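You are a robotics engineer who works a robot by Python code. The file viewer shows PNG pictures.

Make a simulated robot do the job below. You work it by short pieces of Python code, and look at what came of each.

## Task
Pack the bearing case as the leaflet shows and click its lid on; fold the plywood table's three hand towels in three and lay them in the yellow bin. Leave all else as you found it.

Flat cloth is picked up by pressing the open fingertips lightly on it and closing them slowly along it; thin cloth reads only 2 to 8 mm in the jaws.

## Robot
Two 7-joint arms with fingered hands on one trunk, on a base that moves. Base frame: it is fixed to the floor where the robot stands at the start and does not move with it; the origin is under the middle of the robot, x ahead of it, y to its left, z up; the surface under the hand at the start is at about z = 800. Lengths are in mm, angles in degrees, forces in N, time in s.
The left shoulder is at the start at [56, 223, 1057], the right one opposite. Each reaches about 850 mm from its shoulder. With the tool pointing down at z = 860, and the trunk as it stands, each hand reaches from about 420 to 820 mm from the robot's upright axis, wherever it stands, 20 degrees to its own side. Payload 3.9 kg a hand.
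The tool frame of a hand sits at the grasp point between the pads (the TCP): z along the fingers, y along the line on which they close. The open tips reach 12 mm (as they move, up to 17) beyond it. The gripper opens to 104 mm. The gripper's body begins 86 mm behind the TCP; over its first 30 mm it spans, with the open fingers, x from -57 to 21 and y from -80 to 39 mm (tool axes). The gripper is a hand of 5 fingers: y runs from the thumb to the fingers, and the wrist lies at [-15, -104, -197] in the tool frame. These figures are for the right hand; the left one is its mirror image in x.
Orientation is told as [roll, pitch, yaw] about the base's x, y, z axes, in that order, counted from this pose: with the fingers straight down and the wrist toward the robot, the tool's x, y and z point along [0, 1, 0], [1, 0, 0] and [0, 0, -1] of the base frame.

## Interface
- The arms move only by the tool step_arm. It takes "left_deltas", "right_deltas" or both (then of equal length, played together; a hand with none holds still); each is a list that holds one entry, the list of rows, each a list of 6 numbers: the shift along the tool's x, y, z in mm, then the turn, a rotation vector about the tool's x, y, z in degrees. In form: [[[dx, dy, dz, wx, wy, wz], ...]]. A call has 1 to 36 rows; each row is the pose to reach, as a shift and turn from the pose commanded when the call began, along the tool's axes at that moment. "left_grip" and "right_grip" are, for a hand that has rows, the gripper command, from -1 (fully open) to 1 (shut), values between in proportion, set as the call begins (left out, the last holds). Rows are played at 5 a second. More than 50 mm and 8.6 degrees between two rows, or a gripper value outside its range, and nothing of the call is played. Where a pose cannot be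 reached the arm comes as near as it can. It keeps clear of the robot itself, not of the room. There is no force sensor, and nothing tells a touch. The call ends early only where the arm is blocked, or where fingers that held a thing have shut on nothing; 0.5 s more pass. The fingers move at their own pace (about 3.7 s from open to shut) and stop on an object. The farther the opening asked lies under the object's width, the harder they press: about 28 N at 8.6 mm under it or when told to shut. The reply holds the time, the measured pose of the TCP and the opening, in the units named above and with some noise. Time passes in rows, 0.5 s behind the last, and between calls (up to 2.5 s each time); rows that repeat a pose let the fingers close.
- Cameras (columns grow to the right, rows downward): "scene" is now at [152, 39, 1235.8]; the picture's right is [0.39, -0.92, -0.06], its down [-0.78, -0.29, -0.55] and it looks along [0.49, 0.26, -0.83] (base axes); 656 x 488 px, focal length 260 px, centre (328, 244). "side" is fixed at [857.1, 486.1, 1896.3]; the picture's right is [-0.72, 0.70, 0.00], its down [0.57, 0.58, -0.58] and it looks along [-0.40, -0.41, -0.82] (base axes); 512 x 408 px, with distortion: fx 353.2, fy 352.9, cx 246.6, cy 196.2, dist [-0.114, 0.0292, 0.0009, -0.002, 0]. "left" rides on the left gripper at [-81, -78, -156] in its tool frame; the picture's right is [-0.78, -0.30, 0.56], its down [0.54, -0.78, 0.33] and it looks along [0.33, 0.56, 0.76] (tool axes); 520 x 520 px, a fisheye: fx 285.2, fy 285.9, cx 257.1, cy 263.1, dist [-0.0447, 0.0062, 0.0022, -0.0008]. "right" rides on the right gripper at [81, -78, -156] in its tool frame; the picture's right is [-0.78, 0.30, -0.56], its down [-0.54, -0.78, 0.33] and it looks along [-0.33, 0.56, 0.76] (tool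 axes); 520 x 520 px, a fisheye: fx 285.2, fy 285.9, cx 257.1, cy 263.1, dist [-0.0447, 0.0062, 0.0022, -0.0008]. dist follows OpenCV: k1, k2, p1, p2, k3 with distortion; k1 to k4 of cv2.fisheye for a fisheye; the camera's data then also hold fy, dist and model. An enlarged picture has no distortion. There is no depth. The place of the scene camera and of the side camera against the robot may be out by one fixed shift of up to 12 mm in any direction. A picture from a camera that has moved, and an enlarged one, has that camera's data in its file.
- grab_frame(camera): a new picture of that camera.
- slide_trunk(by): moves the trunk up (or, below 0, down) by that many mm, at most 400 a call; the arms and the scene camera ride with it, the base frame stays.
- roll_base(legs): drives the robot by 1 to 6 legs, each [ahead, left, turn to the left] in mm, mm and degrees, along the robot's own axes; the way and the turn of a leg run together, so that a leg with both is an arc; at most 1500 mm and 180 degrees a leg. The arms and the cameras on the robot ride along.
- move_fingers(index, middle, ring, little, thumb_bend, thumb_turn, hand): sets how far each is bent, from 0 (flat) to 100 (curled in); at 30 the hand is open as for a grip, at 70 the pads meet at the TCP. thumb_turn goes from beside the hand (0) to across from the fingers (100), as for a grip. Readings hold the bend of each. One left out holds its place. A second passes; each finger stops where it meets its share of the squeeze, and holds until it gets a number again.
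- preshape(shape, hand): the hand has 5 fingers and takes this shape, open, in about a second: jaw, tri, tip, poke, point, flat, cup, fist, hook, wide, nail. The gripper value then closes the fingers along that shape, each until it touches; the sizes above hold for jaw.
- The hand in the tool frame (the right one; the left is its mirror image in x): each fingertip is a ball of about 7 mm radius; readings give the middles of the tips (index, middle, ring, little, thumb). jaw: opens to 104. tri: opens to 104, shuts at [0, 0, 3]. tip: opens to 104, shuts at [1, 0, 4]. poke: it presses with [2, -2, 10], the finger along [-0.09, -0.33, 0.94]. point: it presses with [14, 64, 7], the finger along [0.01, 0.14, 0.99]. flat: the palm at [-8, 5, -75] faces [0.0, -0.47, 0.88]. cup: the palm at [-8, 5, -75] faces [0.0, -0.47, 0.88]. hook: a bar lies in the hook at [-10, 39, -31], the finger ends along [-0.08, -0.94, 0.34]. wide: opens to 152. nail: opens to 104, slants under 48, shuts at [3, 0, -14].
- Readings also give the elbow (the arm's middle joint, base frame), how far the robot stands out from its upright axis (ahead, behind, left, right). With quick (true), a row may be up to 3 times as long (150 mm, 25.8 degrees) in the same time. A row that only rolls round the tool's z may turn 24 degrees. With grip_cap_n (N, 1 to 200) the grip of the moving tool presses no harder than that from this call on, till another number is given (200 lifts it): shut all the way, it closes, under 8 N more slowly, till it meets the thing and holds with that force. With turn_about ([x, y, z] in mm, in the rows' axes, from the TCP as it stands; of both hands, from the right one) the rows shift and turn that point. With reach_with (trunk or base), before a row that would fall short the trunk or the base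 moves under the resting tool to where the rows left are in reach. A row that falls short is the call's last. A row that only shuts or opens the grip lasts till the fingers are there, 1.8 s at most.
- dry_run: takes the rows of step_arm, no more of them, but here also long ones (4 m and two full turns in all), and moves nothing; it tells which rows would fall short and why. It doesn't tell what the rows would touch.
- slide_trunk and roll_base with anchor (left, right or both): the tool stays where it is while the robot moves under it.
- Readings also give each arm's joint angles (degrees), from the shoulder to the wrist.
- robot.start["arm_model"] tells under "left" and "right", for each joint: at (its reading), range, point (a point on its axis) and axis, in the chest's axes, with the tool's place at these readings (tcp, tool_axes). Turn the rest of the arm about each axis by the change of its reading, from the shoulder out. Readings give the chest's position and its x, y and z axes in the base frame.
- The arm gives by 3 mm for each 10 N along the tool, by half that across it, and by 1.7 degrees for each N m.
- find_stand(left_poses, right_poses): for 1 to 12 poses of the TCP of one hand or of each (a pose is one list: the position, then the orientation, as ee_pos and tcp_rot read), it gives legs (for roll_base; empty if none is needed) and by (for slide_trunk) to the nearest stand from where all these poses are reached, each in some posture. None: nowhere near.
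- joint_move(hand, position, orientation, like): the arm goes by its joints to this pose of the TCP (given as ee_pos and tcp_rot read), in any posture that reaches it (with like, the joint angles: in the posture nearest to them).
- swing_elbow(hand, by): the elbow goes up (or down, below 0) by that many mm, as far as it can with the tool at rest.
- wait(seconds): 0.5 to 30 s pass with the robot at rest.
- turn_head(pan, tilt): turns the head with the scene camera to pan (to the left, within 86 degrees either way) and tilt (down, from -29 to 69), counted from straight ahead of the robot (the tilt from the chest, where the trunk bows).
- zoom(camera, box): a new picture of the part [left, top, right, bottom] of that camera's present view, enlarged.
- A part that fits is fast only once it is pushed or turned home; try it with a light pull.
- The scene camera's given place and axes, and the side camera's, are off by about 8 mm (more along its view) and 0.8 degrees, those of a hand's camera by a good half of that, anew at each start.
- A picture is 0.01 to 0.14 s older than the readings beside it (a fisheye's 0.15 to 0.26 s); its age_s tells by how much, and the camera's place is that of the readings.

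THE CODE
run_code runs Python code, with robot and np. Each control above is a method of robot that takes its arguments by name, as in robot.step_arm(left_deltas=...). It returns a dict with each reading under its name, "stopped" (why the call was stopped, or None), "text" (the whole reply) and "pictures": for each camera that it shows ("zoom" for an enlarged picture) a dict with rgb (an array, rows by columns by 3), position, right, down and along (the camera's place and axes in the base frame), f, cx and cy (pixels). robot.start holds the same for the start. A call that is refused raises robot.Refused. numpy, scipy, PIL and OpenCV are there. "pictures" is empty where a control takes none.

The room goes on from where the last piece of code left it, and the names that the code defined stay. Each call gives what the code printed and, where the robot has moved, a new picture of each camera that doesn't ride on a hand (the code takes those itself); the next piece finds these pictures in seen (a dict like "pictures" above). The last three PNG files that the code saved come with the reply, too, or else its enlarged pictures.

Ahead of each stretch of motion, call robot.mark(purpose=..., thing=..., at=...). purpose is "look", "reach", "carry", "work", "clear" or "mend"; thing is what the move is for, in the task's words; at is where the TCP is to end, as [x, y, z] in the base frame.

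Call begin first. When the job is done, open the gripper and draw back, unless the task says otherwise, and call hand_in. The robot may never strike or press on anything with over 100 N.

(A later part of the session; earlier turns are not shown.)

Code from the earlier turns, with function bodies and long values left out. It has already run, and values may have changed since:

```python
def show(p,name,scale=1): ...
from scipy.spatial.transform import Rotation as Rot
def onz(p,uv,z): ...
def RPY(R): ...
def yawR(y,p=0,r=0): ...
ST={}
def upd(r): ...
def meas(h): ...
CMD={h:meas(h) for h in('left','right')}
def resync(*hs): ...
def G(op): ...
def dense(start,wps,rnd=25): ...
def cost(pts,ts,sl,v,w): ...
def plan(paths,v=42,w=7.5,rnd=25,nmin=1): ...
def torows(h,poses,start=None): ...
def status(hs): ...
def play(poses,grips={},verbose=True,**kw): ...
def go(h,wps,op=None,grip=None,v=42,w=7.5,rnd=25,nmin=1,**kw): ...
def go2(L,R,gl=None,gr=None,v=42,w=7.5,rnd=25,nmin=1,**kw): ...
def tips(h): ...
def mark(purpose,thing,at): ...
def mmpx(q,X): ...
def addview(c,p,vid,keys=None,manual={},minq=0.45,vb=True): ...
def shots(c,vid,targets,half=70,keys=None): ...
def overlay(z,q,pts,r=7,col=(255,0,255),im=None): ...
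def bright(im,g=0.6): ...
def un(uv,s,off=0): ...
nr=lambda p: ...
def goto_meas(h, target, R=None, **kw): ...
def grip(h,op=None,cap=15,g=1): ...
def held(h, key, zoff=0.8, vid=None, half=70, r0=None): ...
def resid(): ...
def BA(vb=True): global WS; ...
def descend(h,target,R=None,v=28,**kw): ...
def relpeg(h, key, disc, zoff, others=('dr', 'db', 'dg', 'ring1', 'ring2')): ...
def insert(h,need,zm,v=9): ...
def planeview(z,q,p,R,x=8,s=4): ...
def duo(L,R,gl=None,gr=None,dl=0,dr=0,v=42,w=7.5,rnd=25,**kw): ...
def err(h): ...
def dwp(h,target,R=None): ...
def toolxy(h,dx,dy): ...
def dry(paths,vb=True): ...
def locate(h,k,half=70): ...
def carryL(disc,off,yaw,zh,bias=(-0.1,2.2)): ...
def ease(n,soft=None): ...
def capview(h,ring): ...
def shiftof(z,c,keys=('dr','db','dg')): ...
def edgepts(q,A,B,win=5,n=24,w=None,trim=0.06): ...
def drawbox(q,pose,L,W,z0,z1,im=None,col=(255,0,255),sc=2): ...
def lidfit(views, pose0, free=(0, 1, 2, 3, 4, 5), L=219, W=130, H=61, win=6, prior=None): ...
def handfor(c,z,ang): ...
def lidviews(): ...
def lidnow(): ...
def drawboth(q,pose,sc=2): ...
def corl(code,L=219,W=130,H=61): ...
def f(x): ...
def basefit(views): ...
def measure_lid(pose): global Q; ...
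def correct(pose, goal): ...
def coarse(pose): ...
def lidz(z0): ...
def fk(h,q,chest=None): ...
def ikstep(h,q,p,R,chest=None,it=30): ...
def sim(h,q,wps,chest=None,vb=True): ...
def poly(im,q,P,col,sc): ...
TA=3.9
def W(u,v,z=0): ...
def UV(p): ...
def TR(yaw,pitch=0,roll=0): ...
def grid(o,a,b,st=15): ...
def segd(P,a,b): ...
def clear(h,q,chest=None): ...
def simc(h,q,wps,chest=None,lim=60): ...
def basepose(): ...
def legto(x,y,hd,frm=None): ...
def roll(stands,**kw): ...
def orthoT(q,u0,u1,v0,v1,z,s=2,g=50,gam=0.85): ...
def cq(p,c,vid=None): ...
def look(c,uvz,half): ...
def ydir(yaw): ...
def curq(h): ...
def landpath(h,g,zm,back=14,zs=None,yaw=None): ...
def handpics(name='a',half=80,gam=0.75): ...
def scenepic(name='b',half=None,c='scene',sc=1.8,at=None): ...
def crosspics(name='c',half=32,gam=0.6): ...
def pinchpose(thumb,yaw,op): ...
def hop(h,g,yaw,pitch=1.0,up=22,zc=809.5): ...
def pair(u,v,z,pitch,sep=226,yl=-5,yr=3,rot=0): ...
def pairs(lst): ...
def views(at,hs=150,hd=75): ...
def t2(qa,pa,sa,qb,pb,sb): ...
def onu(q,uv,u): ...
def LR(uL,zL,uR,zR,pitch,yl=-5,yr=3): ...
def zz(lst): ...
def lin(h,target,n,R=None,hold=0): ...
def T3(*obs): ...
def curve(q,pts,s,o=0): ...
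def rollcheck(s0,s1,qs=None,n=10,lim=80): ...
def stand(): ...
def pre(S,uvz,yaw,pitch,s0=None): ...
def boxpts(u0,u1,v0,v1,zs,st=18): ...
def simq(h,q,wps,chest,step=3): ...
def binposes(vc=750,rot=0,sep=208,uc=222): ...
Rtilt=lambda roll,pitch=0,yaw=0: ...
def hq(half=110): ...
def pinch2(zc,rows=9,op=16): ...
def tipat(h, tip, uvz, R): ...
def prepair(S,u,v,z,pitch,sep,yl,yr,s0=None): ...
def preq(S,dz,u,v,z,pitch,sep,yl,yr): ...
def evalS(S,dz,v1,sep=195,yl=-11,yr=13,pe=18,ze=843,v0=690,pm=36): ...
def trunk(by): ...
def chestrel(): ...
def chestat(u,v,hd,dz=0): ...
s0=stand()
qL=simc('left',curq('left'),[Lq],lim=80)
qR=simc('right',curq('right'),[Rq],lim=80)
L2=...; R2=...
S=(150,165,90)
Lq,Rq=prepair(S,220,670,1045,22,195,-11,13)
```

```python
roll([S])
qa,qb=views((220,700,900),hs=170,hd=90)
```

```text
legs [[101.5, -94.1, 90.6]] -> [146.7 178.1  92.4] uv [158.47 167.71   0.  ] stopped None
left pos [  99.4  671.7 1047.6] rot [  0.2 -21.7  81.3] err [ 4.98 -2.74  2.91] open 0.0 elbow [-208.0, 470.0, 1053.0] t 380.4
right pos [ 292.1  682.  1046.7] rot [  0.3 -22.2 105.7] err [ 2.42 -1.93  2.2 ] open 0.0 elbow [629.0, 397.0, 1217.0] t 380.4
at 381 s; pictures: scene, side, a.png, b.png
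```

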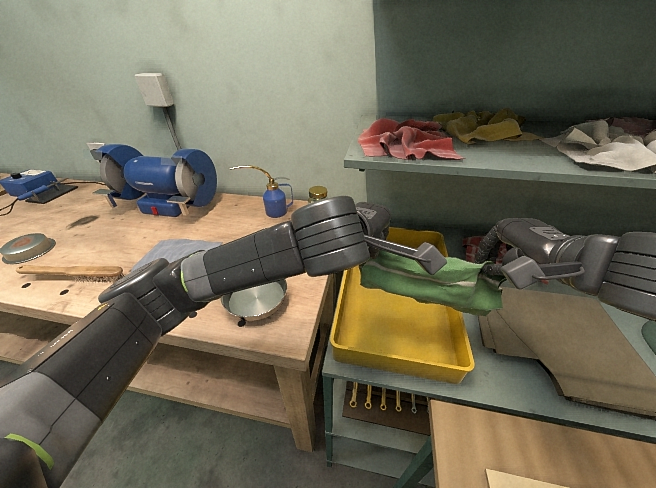

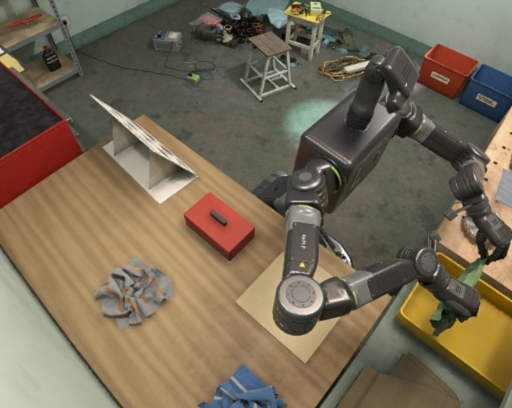

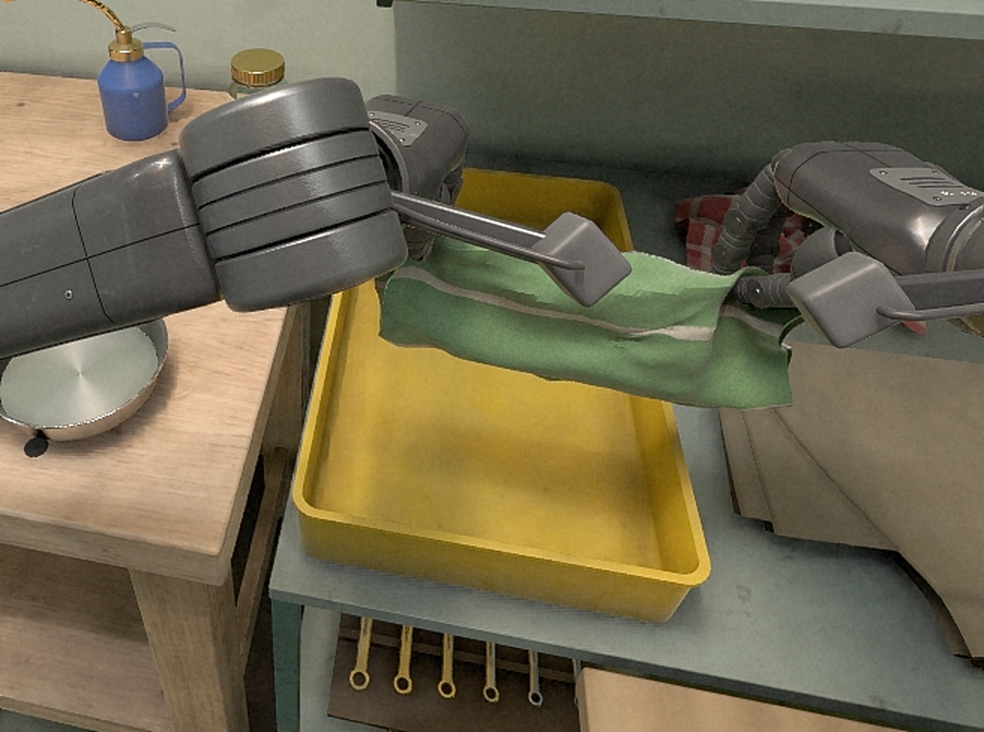

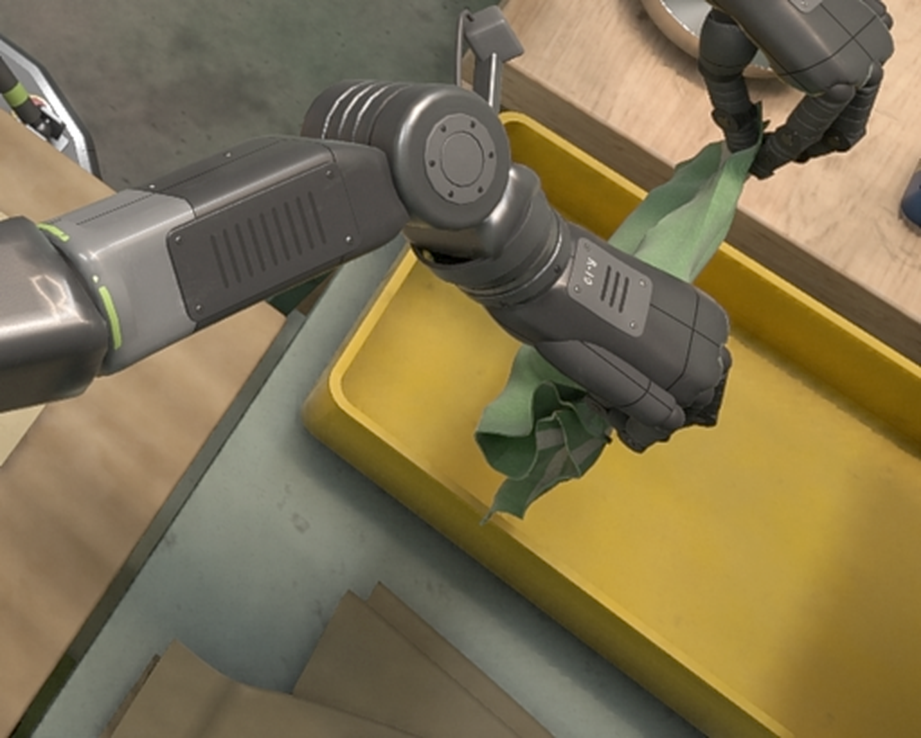

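```python
print(UV(meas('left')[0]).round(),UV(meas('right')[0]).round(),stand())
for nm,px in [('rim near-left outer',(294,497)),('left mid',(326,320)),('near mid',(500,548)),('right near outer',(709,570)),('right mid',(672,405)),('far right',(615,185)),('far mid',(520,175))]:
    print(nm,UV(onz(qa,np.array(px)/1.5,875)).round())
for nm,px in [('floor right near',(655,555)),('floor right mid',(635,440)),('floor left near',(328,500)),('floor left mid',(340,400))]:
    print(nm,UV(onz(qa,np.array(px)/1.5,806)).round())
def onv(q,px,v):
    a=UV(onz(q,px,800)); b=UV(onz(q,px,1000)); t=(v-a[1])/(b[1]-a[1]); return a+(b-a)*t
for nm,px in [('left bottom',(381,338)),('left top',(378,280)),('right bottom',(790,402)),('mid bottom',(560,380))]:
    print(nm,onv(qa,np.array(px)/1.5,660).round(),onv(qa,np.array(px)/1.5,640).round())
T3((qa,(789,402),1.5,(0,0)),(qb,(490,445),1.8,(0,0)))
```

```text
[ 145.  663. 1048.] [ 338.  661. 1047.] (np.float64(158.473806972664), np.float64(167.7097269200294), np.float64(88.5))
rim near-left outer [ 86. 570. 875.]
left mid [ 82. 742. 875.]
near mid [227. 559. 875.]
right near outer [359. 570. 875.]
right mid [361. 702. 875.]
far right [358. 998. 875.]
far mid [259. 998. 875.]
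floor right near [353. 615. 806.]
floor right mid [354. 718. 806.]
floor left near [106. 613. 806.]
floor left mid [101. 712. 806.]
left bottom [133. 660. 951.] [134. 640. 973.]
left top [ 128.  660. 1007.] [ 128.  640. 1026.]
right bottom [408. 660. 944.] [394. 640. 966.]
mid bottom [262. 660. 933.] [255. 640. 956.]
Traceback (most recent call last):
  File "code182", line 10, in <module>
    T3((qa,(789,402),1.5,(0,0)),(qb,(490,445),1.8,(0,0)))
    ~~^^^^^^^^^^^^^^^^^^^^^^^^^^^^^^^^^^^^^^^^^^^^^^^^^^^
  File "code109", line 2, in T3
    X,e=tri([(q,un(p,s,o)) for q,p,s,o in obs]); print(UV(X).round(1),e); return UV(X)
                ~~^^^^^^^
  File "code13", line 45, in un
    def un(uv,s,off=0): return (np.array(uv,float)-[off,0]+0.5)/s-0.5
                                ~~~~~~~~~~~~~~~~~~^~~~~~~~
ValueError: setting an array element with a sequence. The requested array has an inhomogeneous shape after 1 dimensions. The detected shape was (2,) + inhomogeneous part.
at 381 s; pictures: none, as the robot has not moved
```

```python
T3((qa,(789,402),1.5,0),(qb,(484,447),1.8,0))
T3((qa,(789,402),1.5,0),(qb,(500,475),1.8,0))
Q=hq(190); show(np.hstack([bright(Q['left']['rgb'],0.8),bright(Q['right']['rgb'],0.8)]),'c',1.3)
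print(UV(onz(qb,np.array((325,400))/1.8,875)),UV(onz(qb,np.array((760,735))/1.8,875)),UV(onz(qb,np.array((520,115))/1.8,875)),UV(onz(qb,np.array((915,378))/1.8,875)))
```

```text
[380.3 627.8 984.6] [3.9, 3.9]
[385.8 640.3 975.1] [7.2, 7.2]
[357.64 567.37 875.  ] [362.99 841.99 875.  ] [ 81.01 574.68 875.  ] [ 88.72 843.08 875.  ]
at 382 s; pictures: c.png
```

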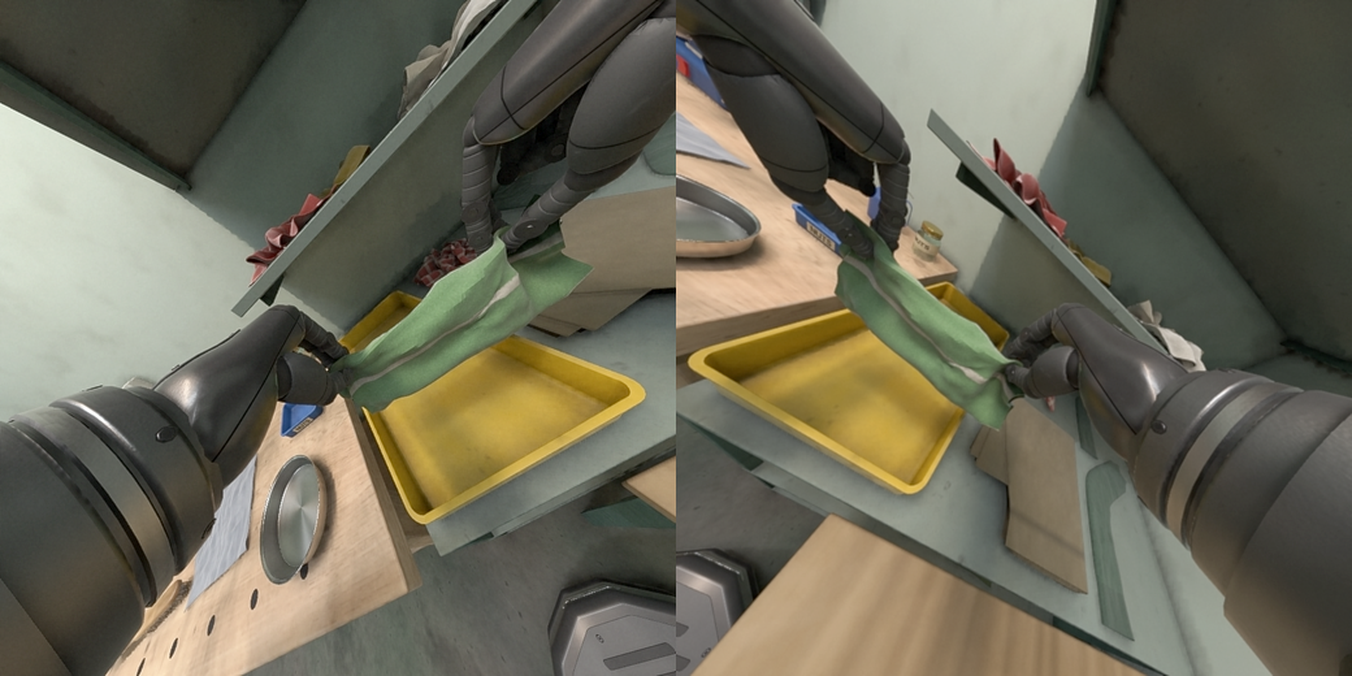

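```python
uc=205
L2,R2=pairs([(uc,760,990,30,194,-11,13,90),(uc,900,960,36,194,-11,13,90),(uc,965,940,36,194,-11,13,90),(uc,875,855,24,194,-11,13,90),(uc,845,840,20,194,-11,13,90)])
simc('left',curq('left'),L2); simc('right',curq('right'),R2);
print(dry({'left':L2,'right':R2},vb=False))
print('pan',UV(onz(qa,np.array((160,360))/1.5,915)).round(),UV(onz(qa,np.array((70,428))/1.5,915)).round(),UV(onz(qa,np.array((0,380))/1.5,915)).round())
```

```text
l [108. 760. 990.] err 0/0 0 elb [-206.  455. 1022.] q [ 62  30 -62 108  11 -70  59] {'items': (49, 'elbow')}
l [108. 900. 960.] err 0/0 0 elb [-147.  482. 1029.] q [ 66  19 -62  71   6 -42  57] {'shelf': (48, 'palm'), 'items': (37, 'elbow')}
l [108. 965. 940.] err 0/0 0 elb [ -86.  503. 1054.] q [ 72   8 -64  43  10 -25  53] {'shelf': (51, 'wrist'), 'bin': (41, 'thumb'), 'bench2': (55, 'thumb'), 'items': (36, 'elbow')}
l [108. 875. 855.] err 0/0 0 elb [-136.  475. 1008.] q [ 62  17 -66  65  13 -42  54] {'shelf': (58, 'wrist'), 'bin': (0, 'thumb'), 'bench2': (19, 'palm'), 'items': (13, 'fore')}
l [108. 845. 840.] err 0/0 0 elb [-149.  468. 1002.] q [ 61  19 -67  71  16 -47  54] {'bin': (-2, 'palm'), 'bench2': (9, 'palm'), 'items': (9, 'fore')}
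r [302. 760. 990.] err 0/0 0 elb [ 610.  421. 1173.] q [  97   46 -105  109 -161   47  -94] {}
r [302. 900. 960.] err 0/0 0 elb [ 534.  459. 1063.] q [  72   30  -73   72 -163   30 -122] {'shelf': (57, 'wrist')}
r [302. 965. 940.] err 0/0 0 elb [ 467.  492. 1082.] q [  78   17  -81   43 -151   15 -130] {'shelf': (51, 'wrist'), 'bin': (49, 'thumb')}
r [302. 875. 855.] err 0/0 0 elb [ 522.  460. 1049.] q [  70   28  -81   66 -154   30 -125] {'bin': (15, 'palm')}
r [302. 845. 840.] err 0/0 0 elb [ 536.  452. 1048.] q [  69   30  -82   73 -152   35 -125] {'bin': (3, 'palm')}
every row is in reach
left fingertips at the last pose, as now bent (base frame): [[61.0, 852.0, 840.0], [43.0, 850.0, 841.0], [25.0, 823.0, 904.0], [12.0, 822.0, 908.0], [53.0, 840.0, 838.0]]
right fingertips at the last pose, as now bent (base frame): [[231.0, 863.0, 841.0], [251.0, 868.0, 841.0], [275.0, 844.0, 904.0], [287.0, 845.0, 908.0], [243.0, 856.0, 839.0]]
pan [-31. 640. 915.] [-73. 569. 915.] [-142.  599.  915.]
at 382 s; pictures: scene, side
```

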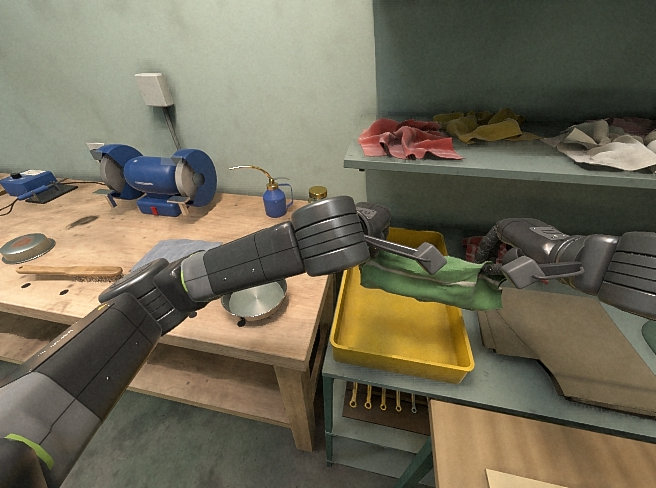

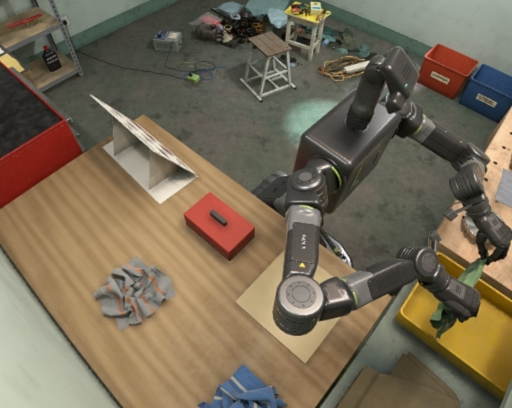

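```python
uc=212
L2,R2=pairs([(uc,760,990,30,196,-7,17,90),(uc,900,962,35,196,-6,18,90),(uc,962,942,35,196,-6,18,90),(uc,878,860,20,196,-6,18,90),(uc,845,843,15,196,-6,18,90)])
simc('left',curq('left'),L2); simc('right',curq('right'),R2);
t=dry({'left':L2,'right':R2},vb=False); print(t[:200])
if 'every row' in t:
    mark('carry','green towel',W(uc,845,843))
    go2(L2[:3],R2[:3],v=38)
    qa,qb=views((220,900,870),hs=110,hd=70)
    Q=hq(190); show(np.hstack([bright(Q['left']['rgb'],0.8),bright(Q['right']['rgb'],0.8)]),'c',1.3)
```

```text
l [114. 760. 990.] err 0/0 0 elb [-192.  462. 1022.] q [ 63  27 -63 107   8 -75  62] {'items': (43, 'elbow')}
l [114. 900. 962.] err 0/0 0 elb [-132.  488. 1033.] q [ 67  16 -64  70   3 -48  62] {'shelf': (46, 'palm'), 'items': (37, 'elbow')}
l [114. 962. 942.] err 0/0 0 elb [ -75.  504. 1055.] q [ 72   6 -64  43   4 -32  60] {'shelf': (42, 'wrist'), 'bin': (46, 'thumb'), 'items': (37, 'elbow')}
l [114. 878. 860.] err 0/0 0 elb [-116.  485. 1019.] q [ 65  13 -67  62  15 -49  55] {'shelf': (48, 'wrist'), 'bin': (10, 'thumb'), 'bench2': (28, 'palm'), 'items': (27, 'elbow')}
l [114. 845. 843.] err 0/0 0 elb [-128.  478. 1011.] q [ 63  16 -67  68  19 -55  54] {'bin': (4, 'palm'), 'bench2': (17, 'palm'), 'items': (23, 'fore')}
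r [310. 760. 990.] err 0/0 0 elb [ 620.  411. 1173.] q [  97   49 -105  108 -160   41  -98] {}
r [310. 900. 962.] err 0/0 0 elb [ 546.  468. 1134.] q [  88   32 -100   70 -163   19 -101] {'shelf': (48, 'wrist')}
r [310. 962. 942.] err 0/0 0 elb [ 470.  500. 1130.] q [  88   18 -111   41 -154    3 -101] {'shelf': (44, 'wrist'), 'bin': (46, 'thumb')}
r [310. 878. 860.] err 0/0 0 elb [ 501.  491. 1155.] q [  94   23 -126   62 -144   13 -100] {'shelf': (53, 'wrist'), 'bin': (8, 'thumb')}
r [310. 845. 843.] err 0/0 0 elb [ 507.  489. 1169.] q [  97   24 -130   69 -139   15 -100] {'bin': (5, 'palm')}
every row is in reach
left fingertips at the last pose, as now bent (base frame): [[67.0, 853.0, 842.0], [48.0, 850.0, 843.0], [33.0, 827.0, 909.0], [21.0, 825.0, 913.0], [59.0, 840.0, 842.0]]
right f
left pos [ 51.2 964.  944.5] rot [  0.5 -34.7  87.1] err [ 2.89 -3.53  2.5 ] open 0.0 elbow [-115.0, 496.0, 1054.0] t 385.0
right pos [242.4 978.4 945.5] rot [  0.3 -35.3 112. ] err [-1.45 -2.46  3.5 ] open 0.0 elbow [444.0, 525.0, 1124.0] t 385.0
at 385 s; pictures: scene, side, a.png, b.png, c.png
```

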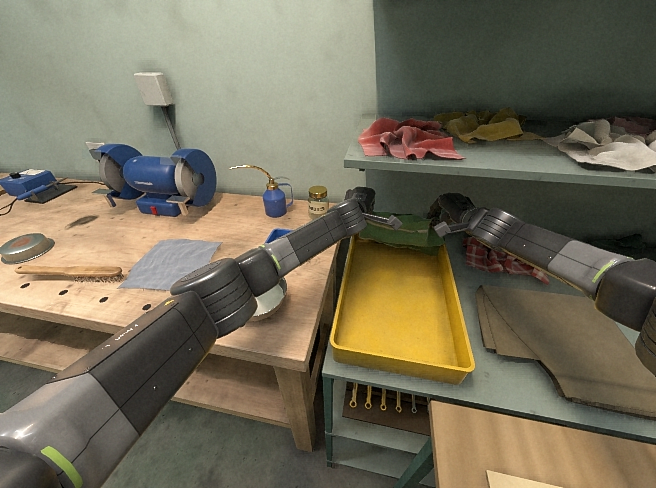

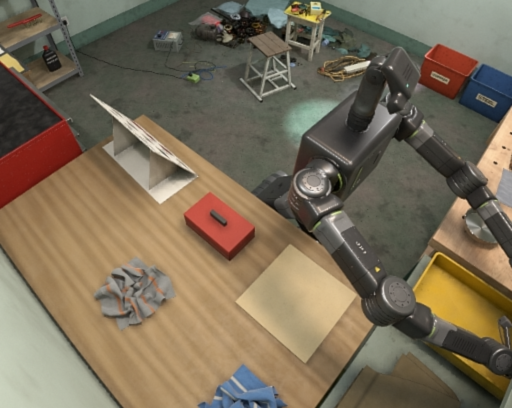

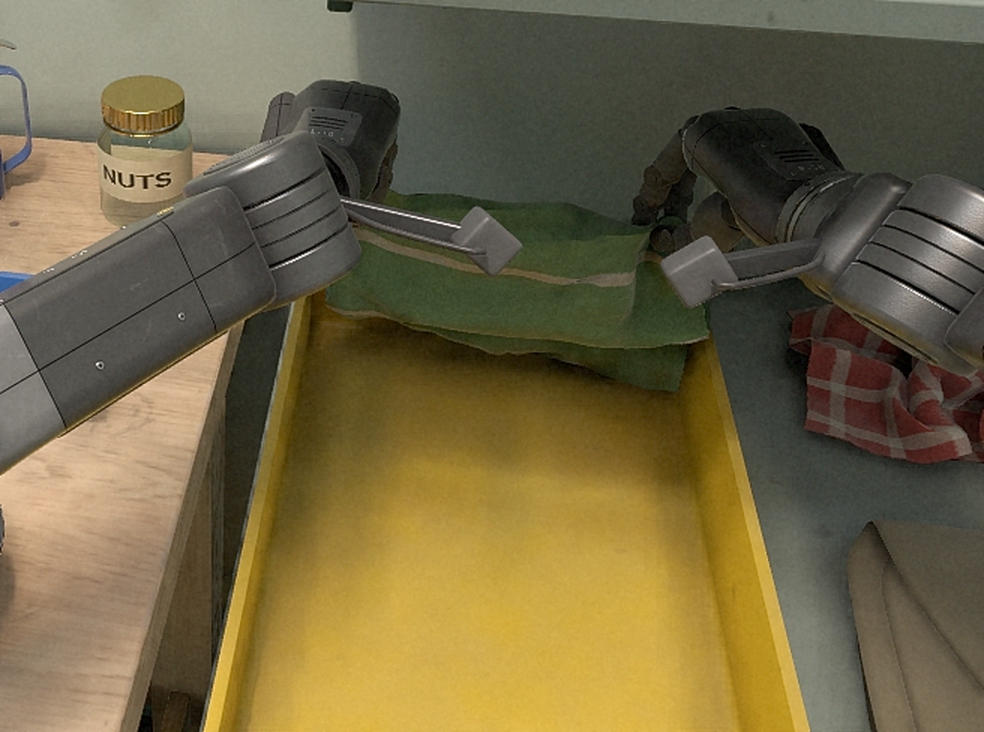

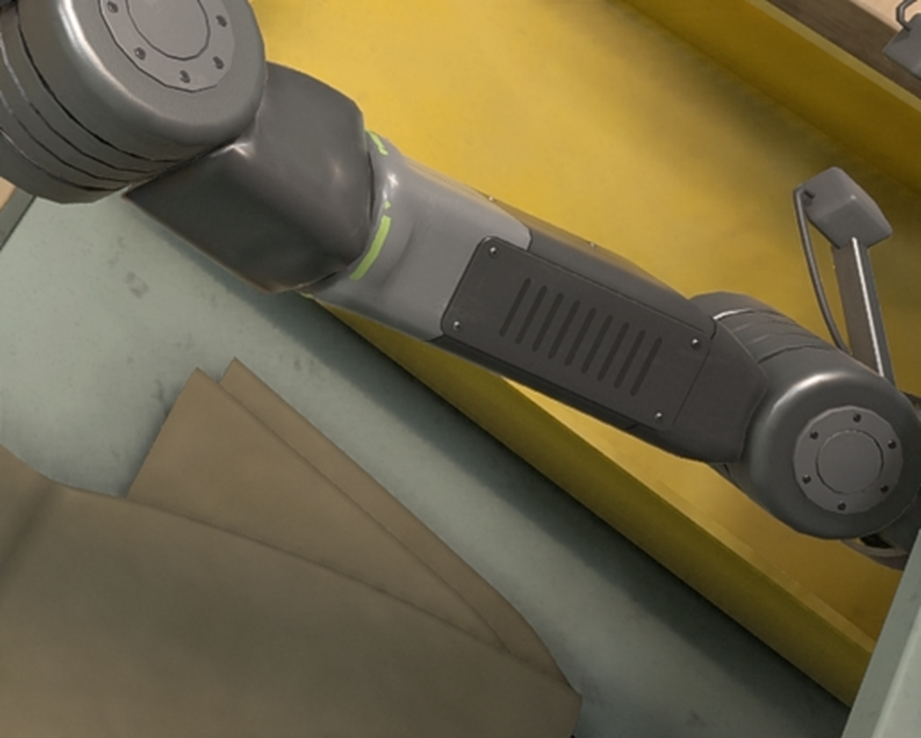

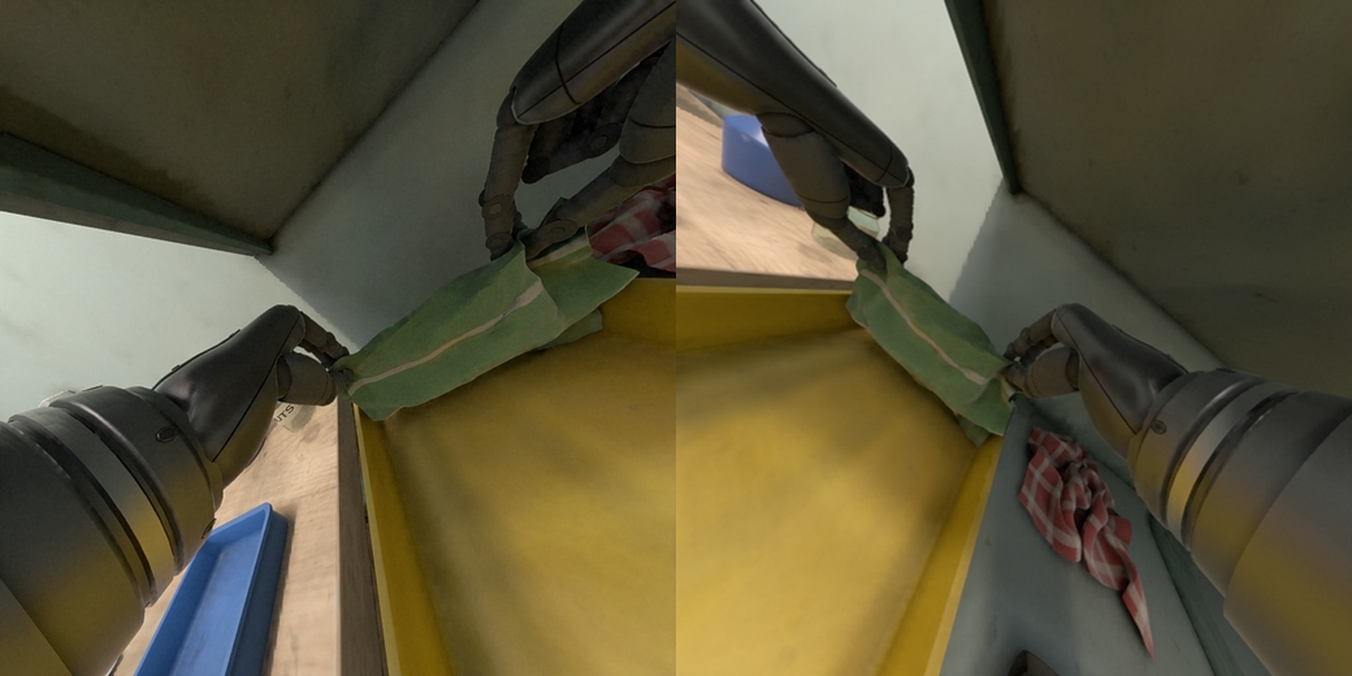

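```python
T3((qa,(709,337),1.5,0),(Q['left'],(638,270),1.3,0))
T3((qa,(679,391),1.5,0),(Q['left'],(602,330),1.3,0))
T3((qa,(329,303),1.5,0),(Q['right'],(847,305),1.3,676))
a=look('scene',(330,930,880),45); b=look('left',(335,930,880),70)
show(np.hstack([bright(a['rgb'],0.6)[:488,:520],bright(b['rgb'],0.6)[:488]]),'a',1.4)
print(UV(onz(qa,np.array((712,352))/1.5,875)),UV(onz(qa,np.array((306,305))/1.5,875)))
```

```text
[356.8 936.3 878.5] [0.0, 0.0]
[356.  959.7 808.1] [3.0, 3.0]
[107.6 944.7 869.5] [2.7, 2.7]
[358.14 924.9  875.  ] [ 93.5  927.57 875.  ]
at 385 s; pictures: a.png
```

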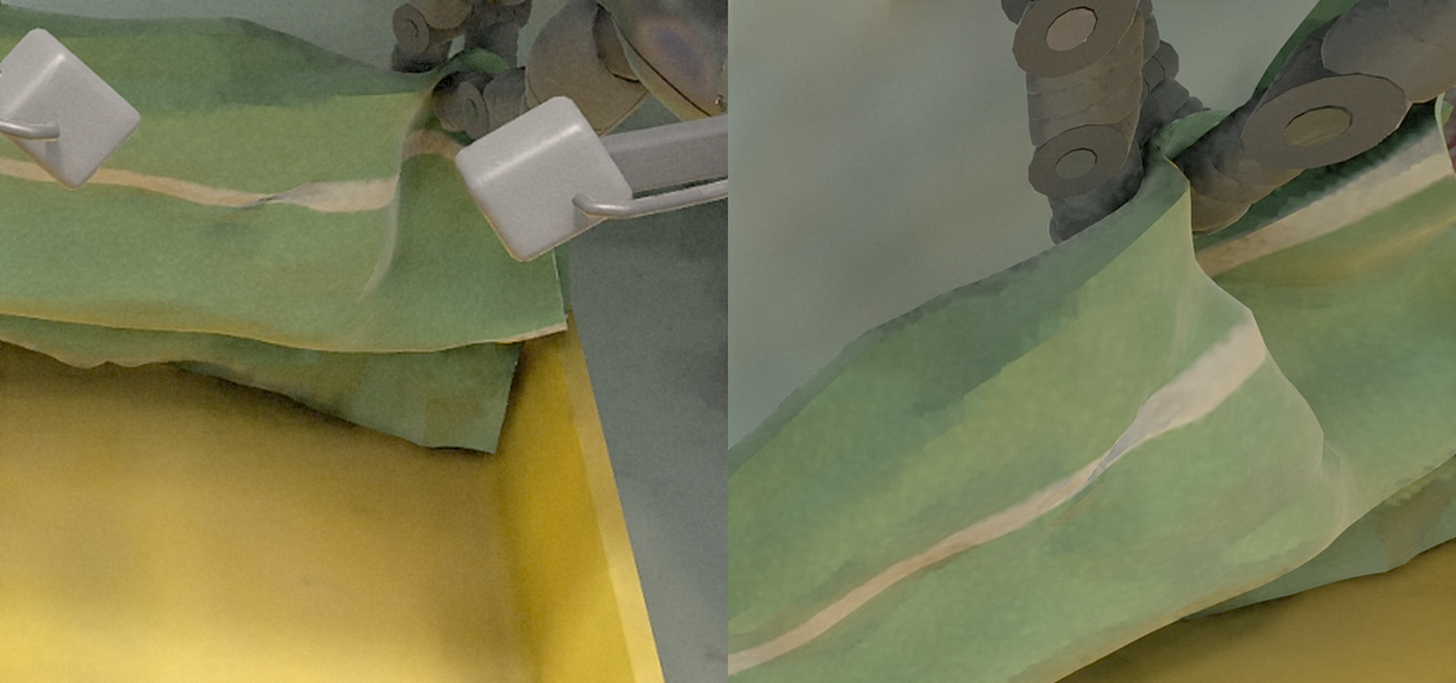

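```python
L3,R3=pairs([(200,958,932,34,196,-6,18,90),(200,935,908,30,196,-6,18,90),(211,890,872,21,196,-6,18,90),(212,850,848,16,196,-6,18,90),(212,835,842,15,196,-6,18,90)])
t=dry({'left':L3,'right':R3},vb=False); print(t[:100])
if 'every row' in t:
    go2(L3,R3,v=22,rnd=10)
    qa,qb=views((220,880,840),hs=110,hd=70)
    Q=hq(190); show(np.hstack([bright(Q['left']['rgb'],0.7),bright(Q['right']['rgb'],0.7)]),'c',1.3)
```

```text
every row is in reach
left fingertips at the last pose, as now bent (base frame): [[67.0, 843.0, 841
left pos [ 59.1 836.  845.1] rot [  0.4 -14.9  87.7] err [ 2.16 -4.82  3.1 ] open 0.0 elbow [-169.0, 463.0, 1006.0] t 388.3
right pos [250.9 852.5 845. ] rot [  0.3 -15.2 112.1] err [-1.59 -1.65  3.  ] open 0.0 elbow [507.0, 503.0, 1124.0] t 388.3
at 388 s; pictures: scene, side, a.png, b.png, c.png
```

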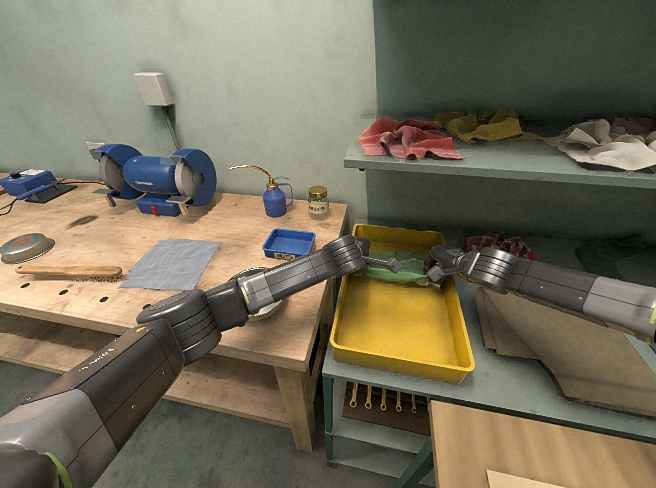

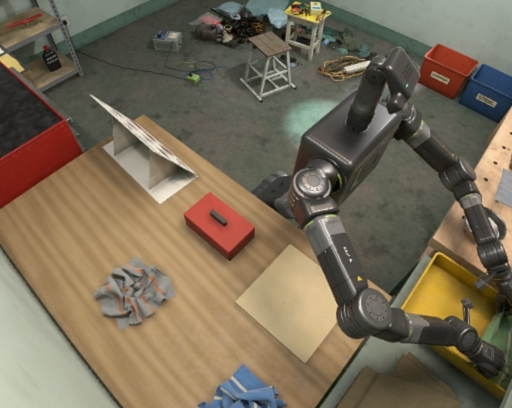

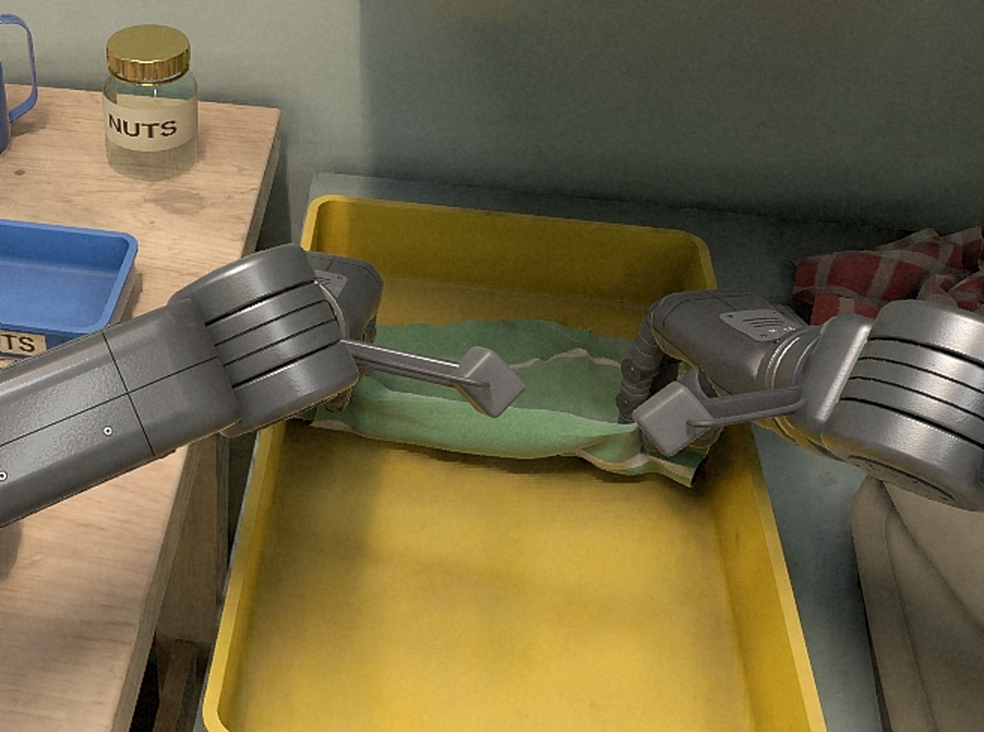

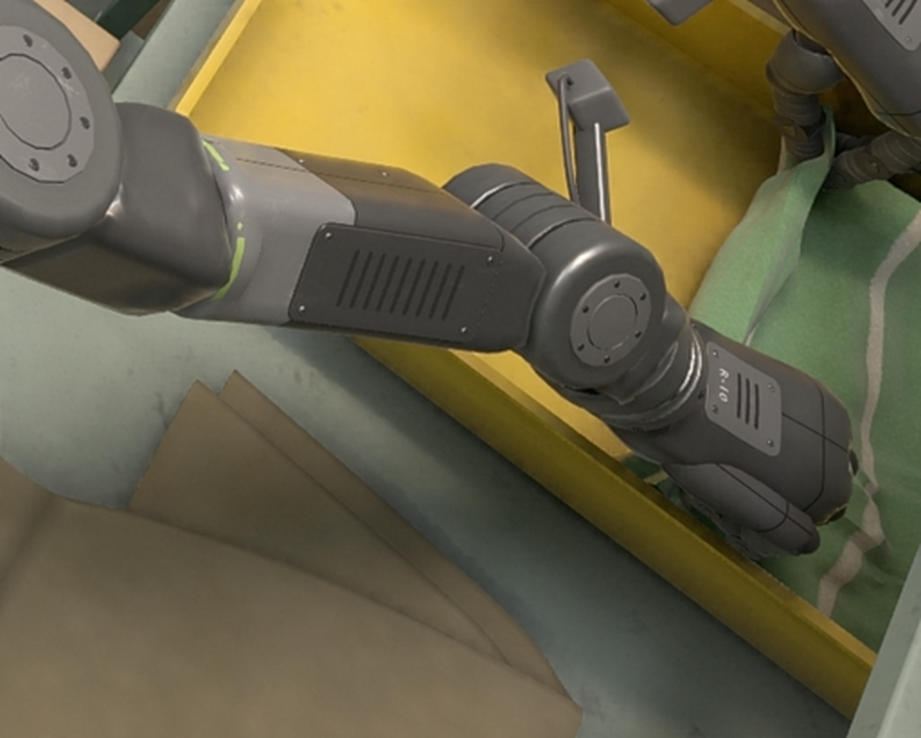

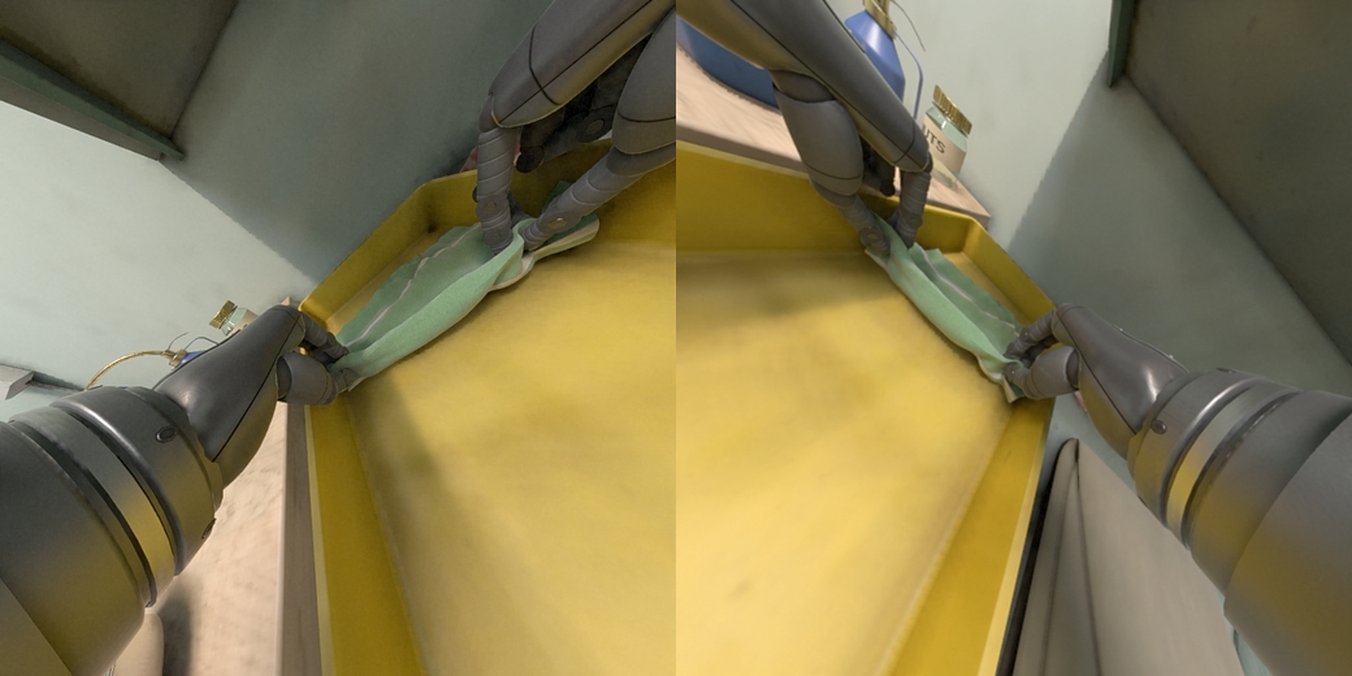

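```python
L4,R4=pairs([(212,812,835,17,196,-6,18,90)])
go2(L4,R4,v=12,rnd=0)
Q=hq(190); show(np.hstack([bright(Q['left']['rgb'],0.7),bright(Q['right']['rgb'],0.7)]),'c',1.3)
qa=look('scene',(225,850,830),75); show(bright(qa['rgb'],0.7),'a',1.5)
```

```text
left pos [ 60.4 813.3 838.4] rot [  0.4 -16.6  87.7] err [ 1.89 -4.57  3.4 ] open 0.0 elbow [-184.0, 451.0, 995.0] t 389.5
right pos [252.9 829.2 837.9] rot [  0.1 -17.3 112. ] err [-1.15 -2.    2.9 ] open 0.0 elbow [528.0, 489.0, 1108.0] t 389.5
at 390 s; pictures: scene, side, c.png, a.png
```

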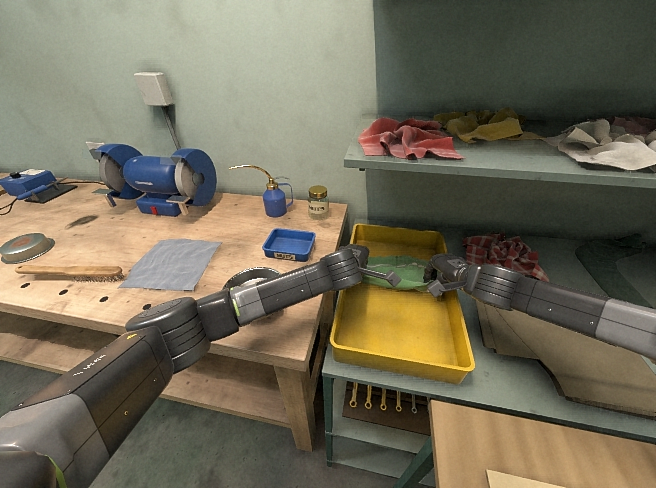

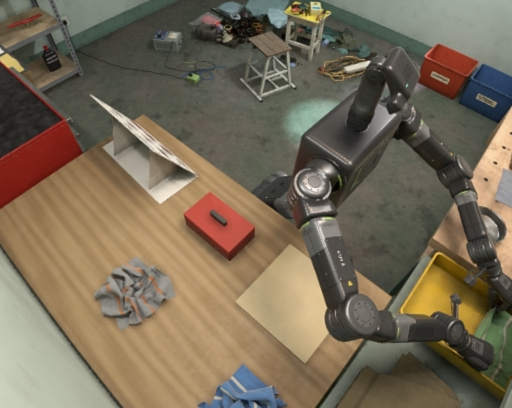

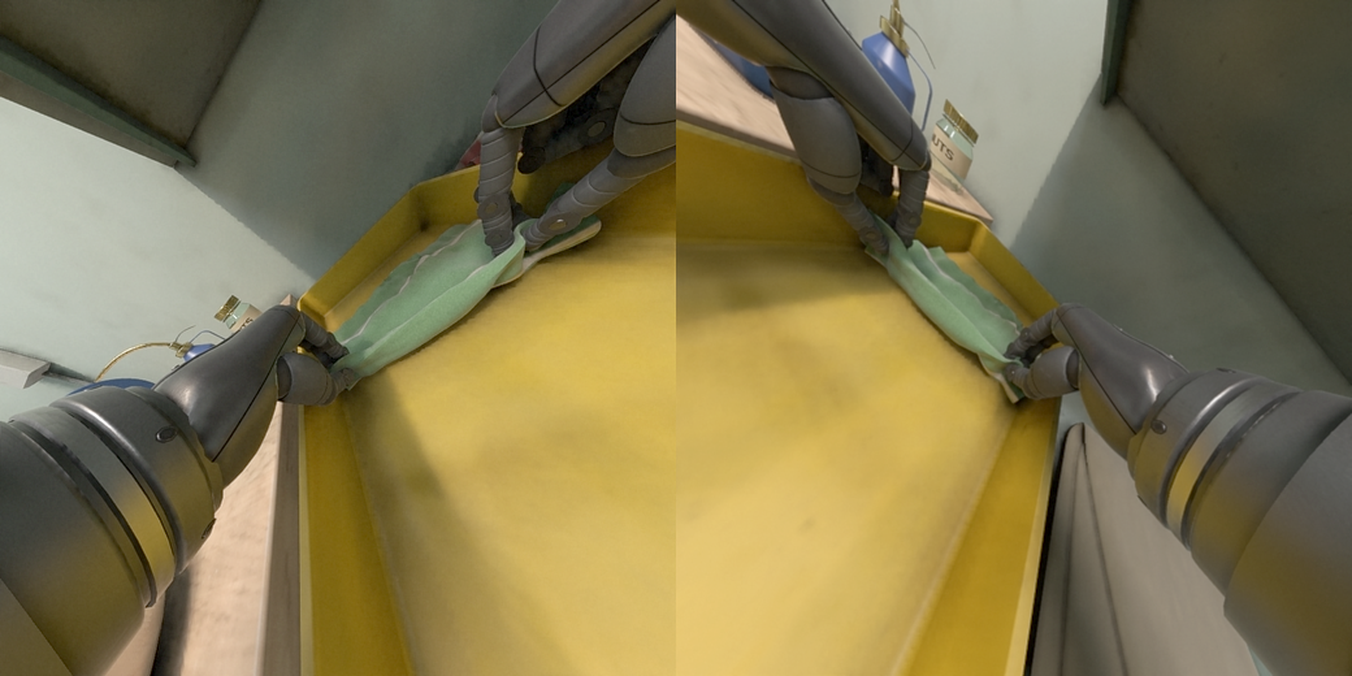

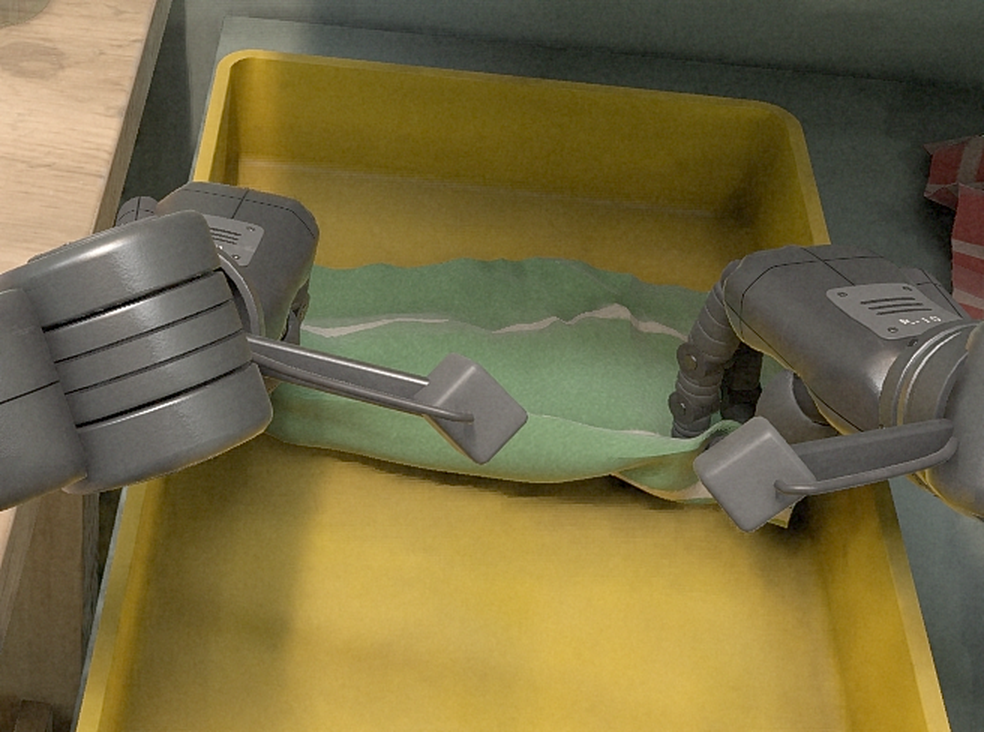

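```python
mark('clear','green towel',W(212,785,838))
L5,R5=pairs([(212,786,838,15,196,-6,18,90)])
play({'left':[CMD['left']]*2+lin('left',L5[0][0],7,R=L5[0][1]),'right':[CMD['right']]*2+lin('right',R5[0][0],7,R=R5[0][1])},{'left':G(44),'right':G(44)})
Q=hq(190); show(np.hstack([bright(Q['left']['rgb'],0.7),bright(Q['right']['rgb'],0.7)]),'c',1.3)
qa=look('scene',(225,850,830),75); show(bright(qa['rgb'],0.7),'a',1.5)
qb=look('side',(225,830,830),55); show(bright(qb['rgb'],0.7),'b',1.6)
```

```text
left pos [ 62.5 787.5 841.3] rot [  0.3 -14.7  87.6] err [ 2.22 -4.43  3.3 ] open 45.1 elbow [-194.0, 445.0, 992.0] t 393.3
right pos [255.  803.4 840.7] rot [  0.  -15.3 112. ] err [-0.82 -1.86  2.7 ] open 44.8 elbow [541.0, 482.0, 1114.0] t 393.3
at 393 s; pictures: scene, side, c.png, a.png, b.png
```

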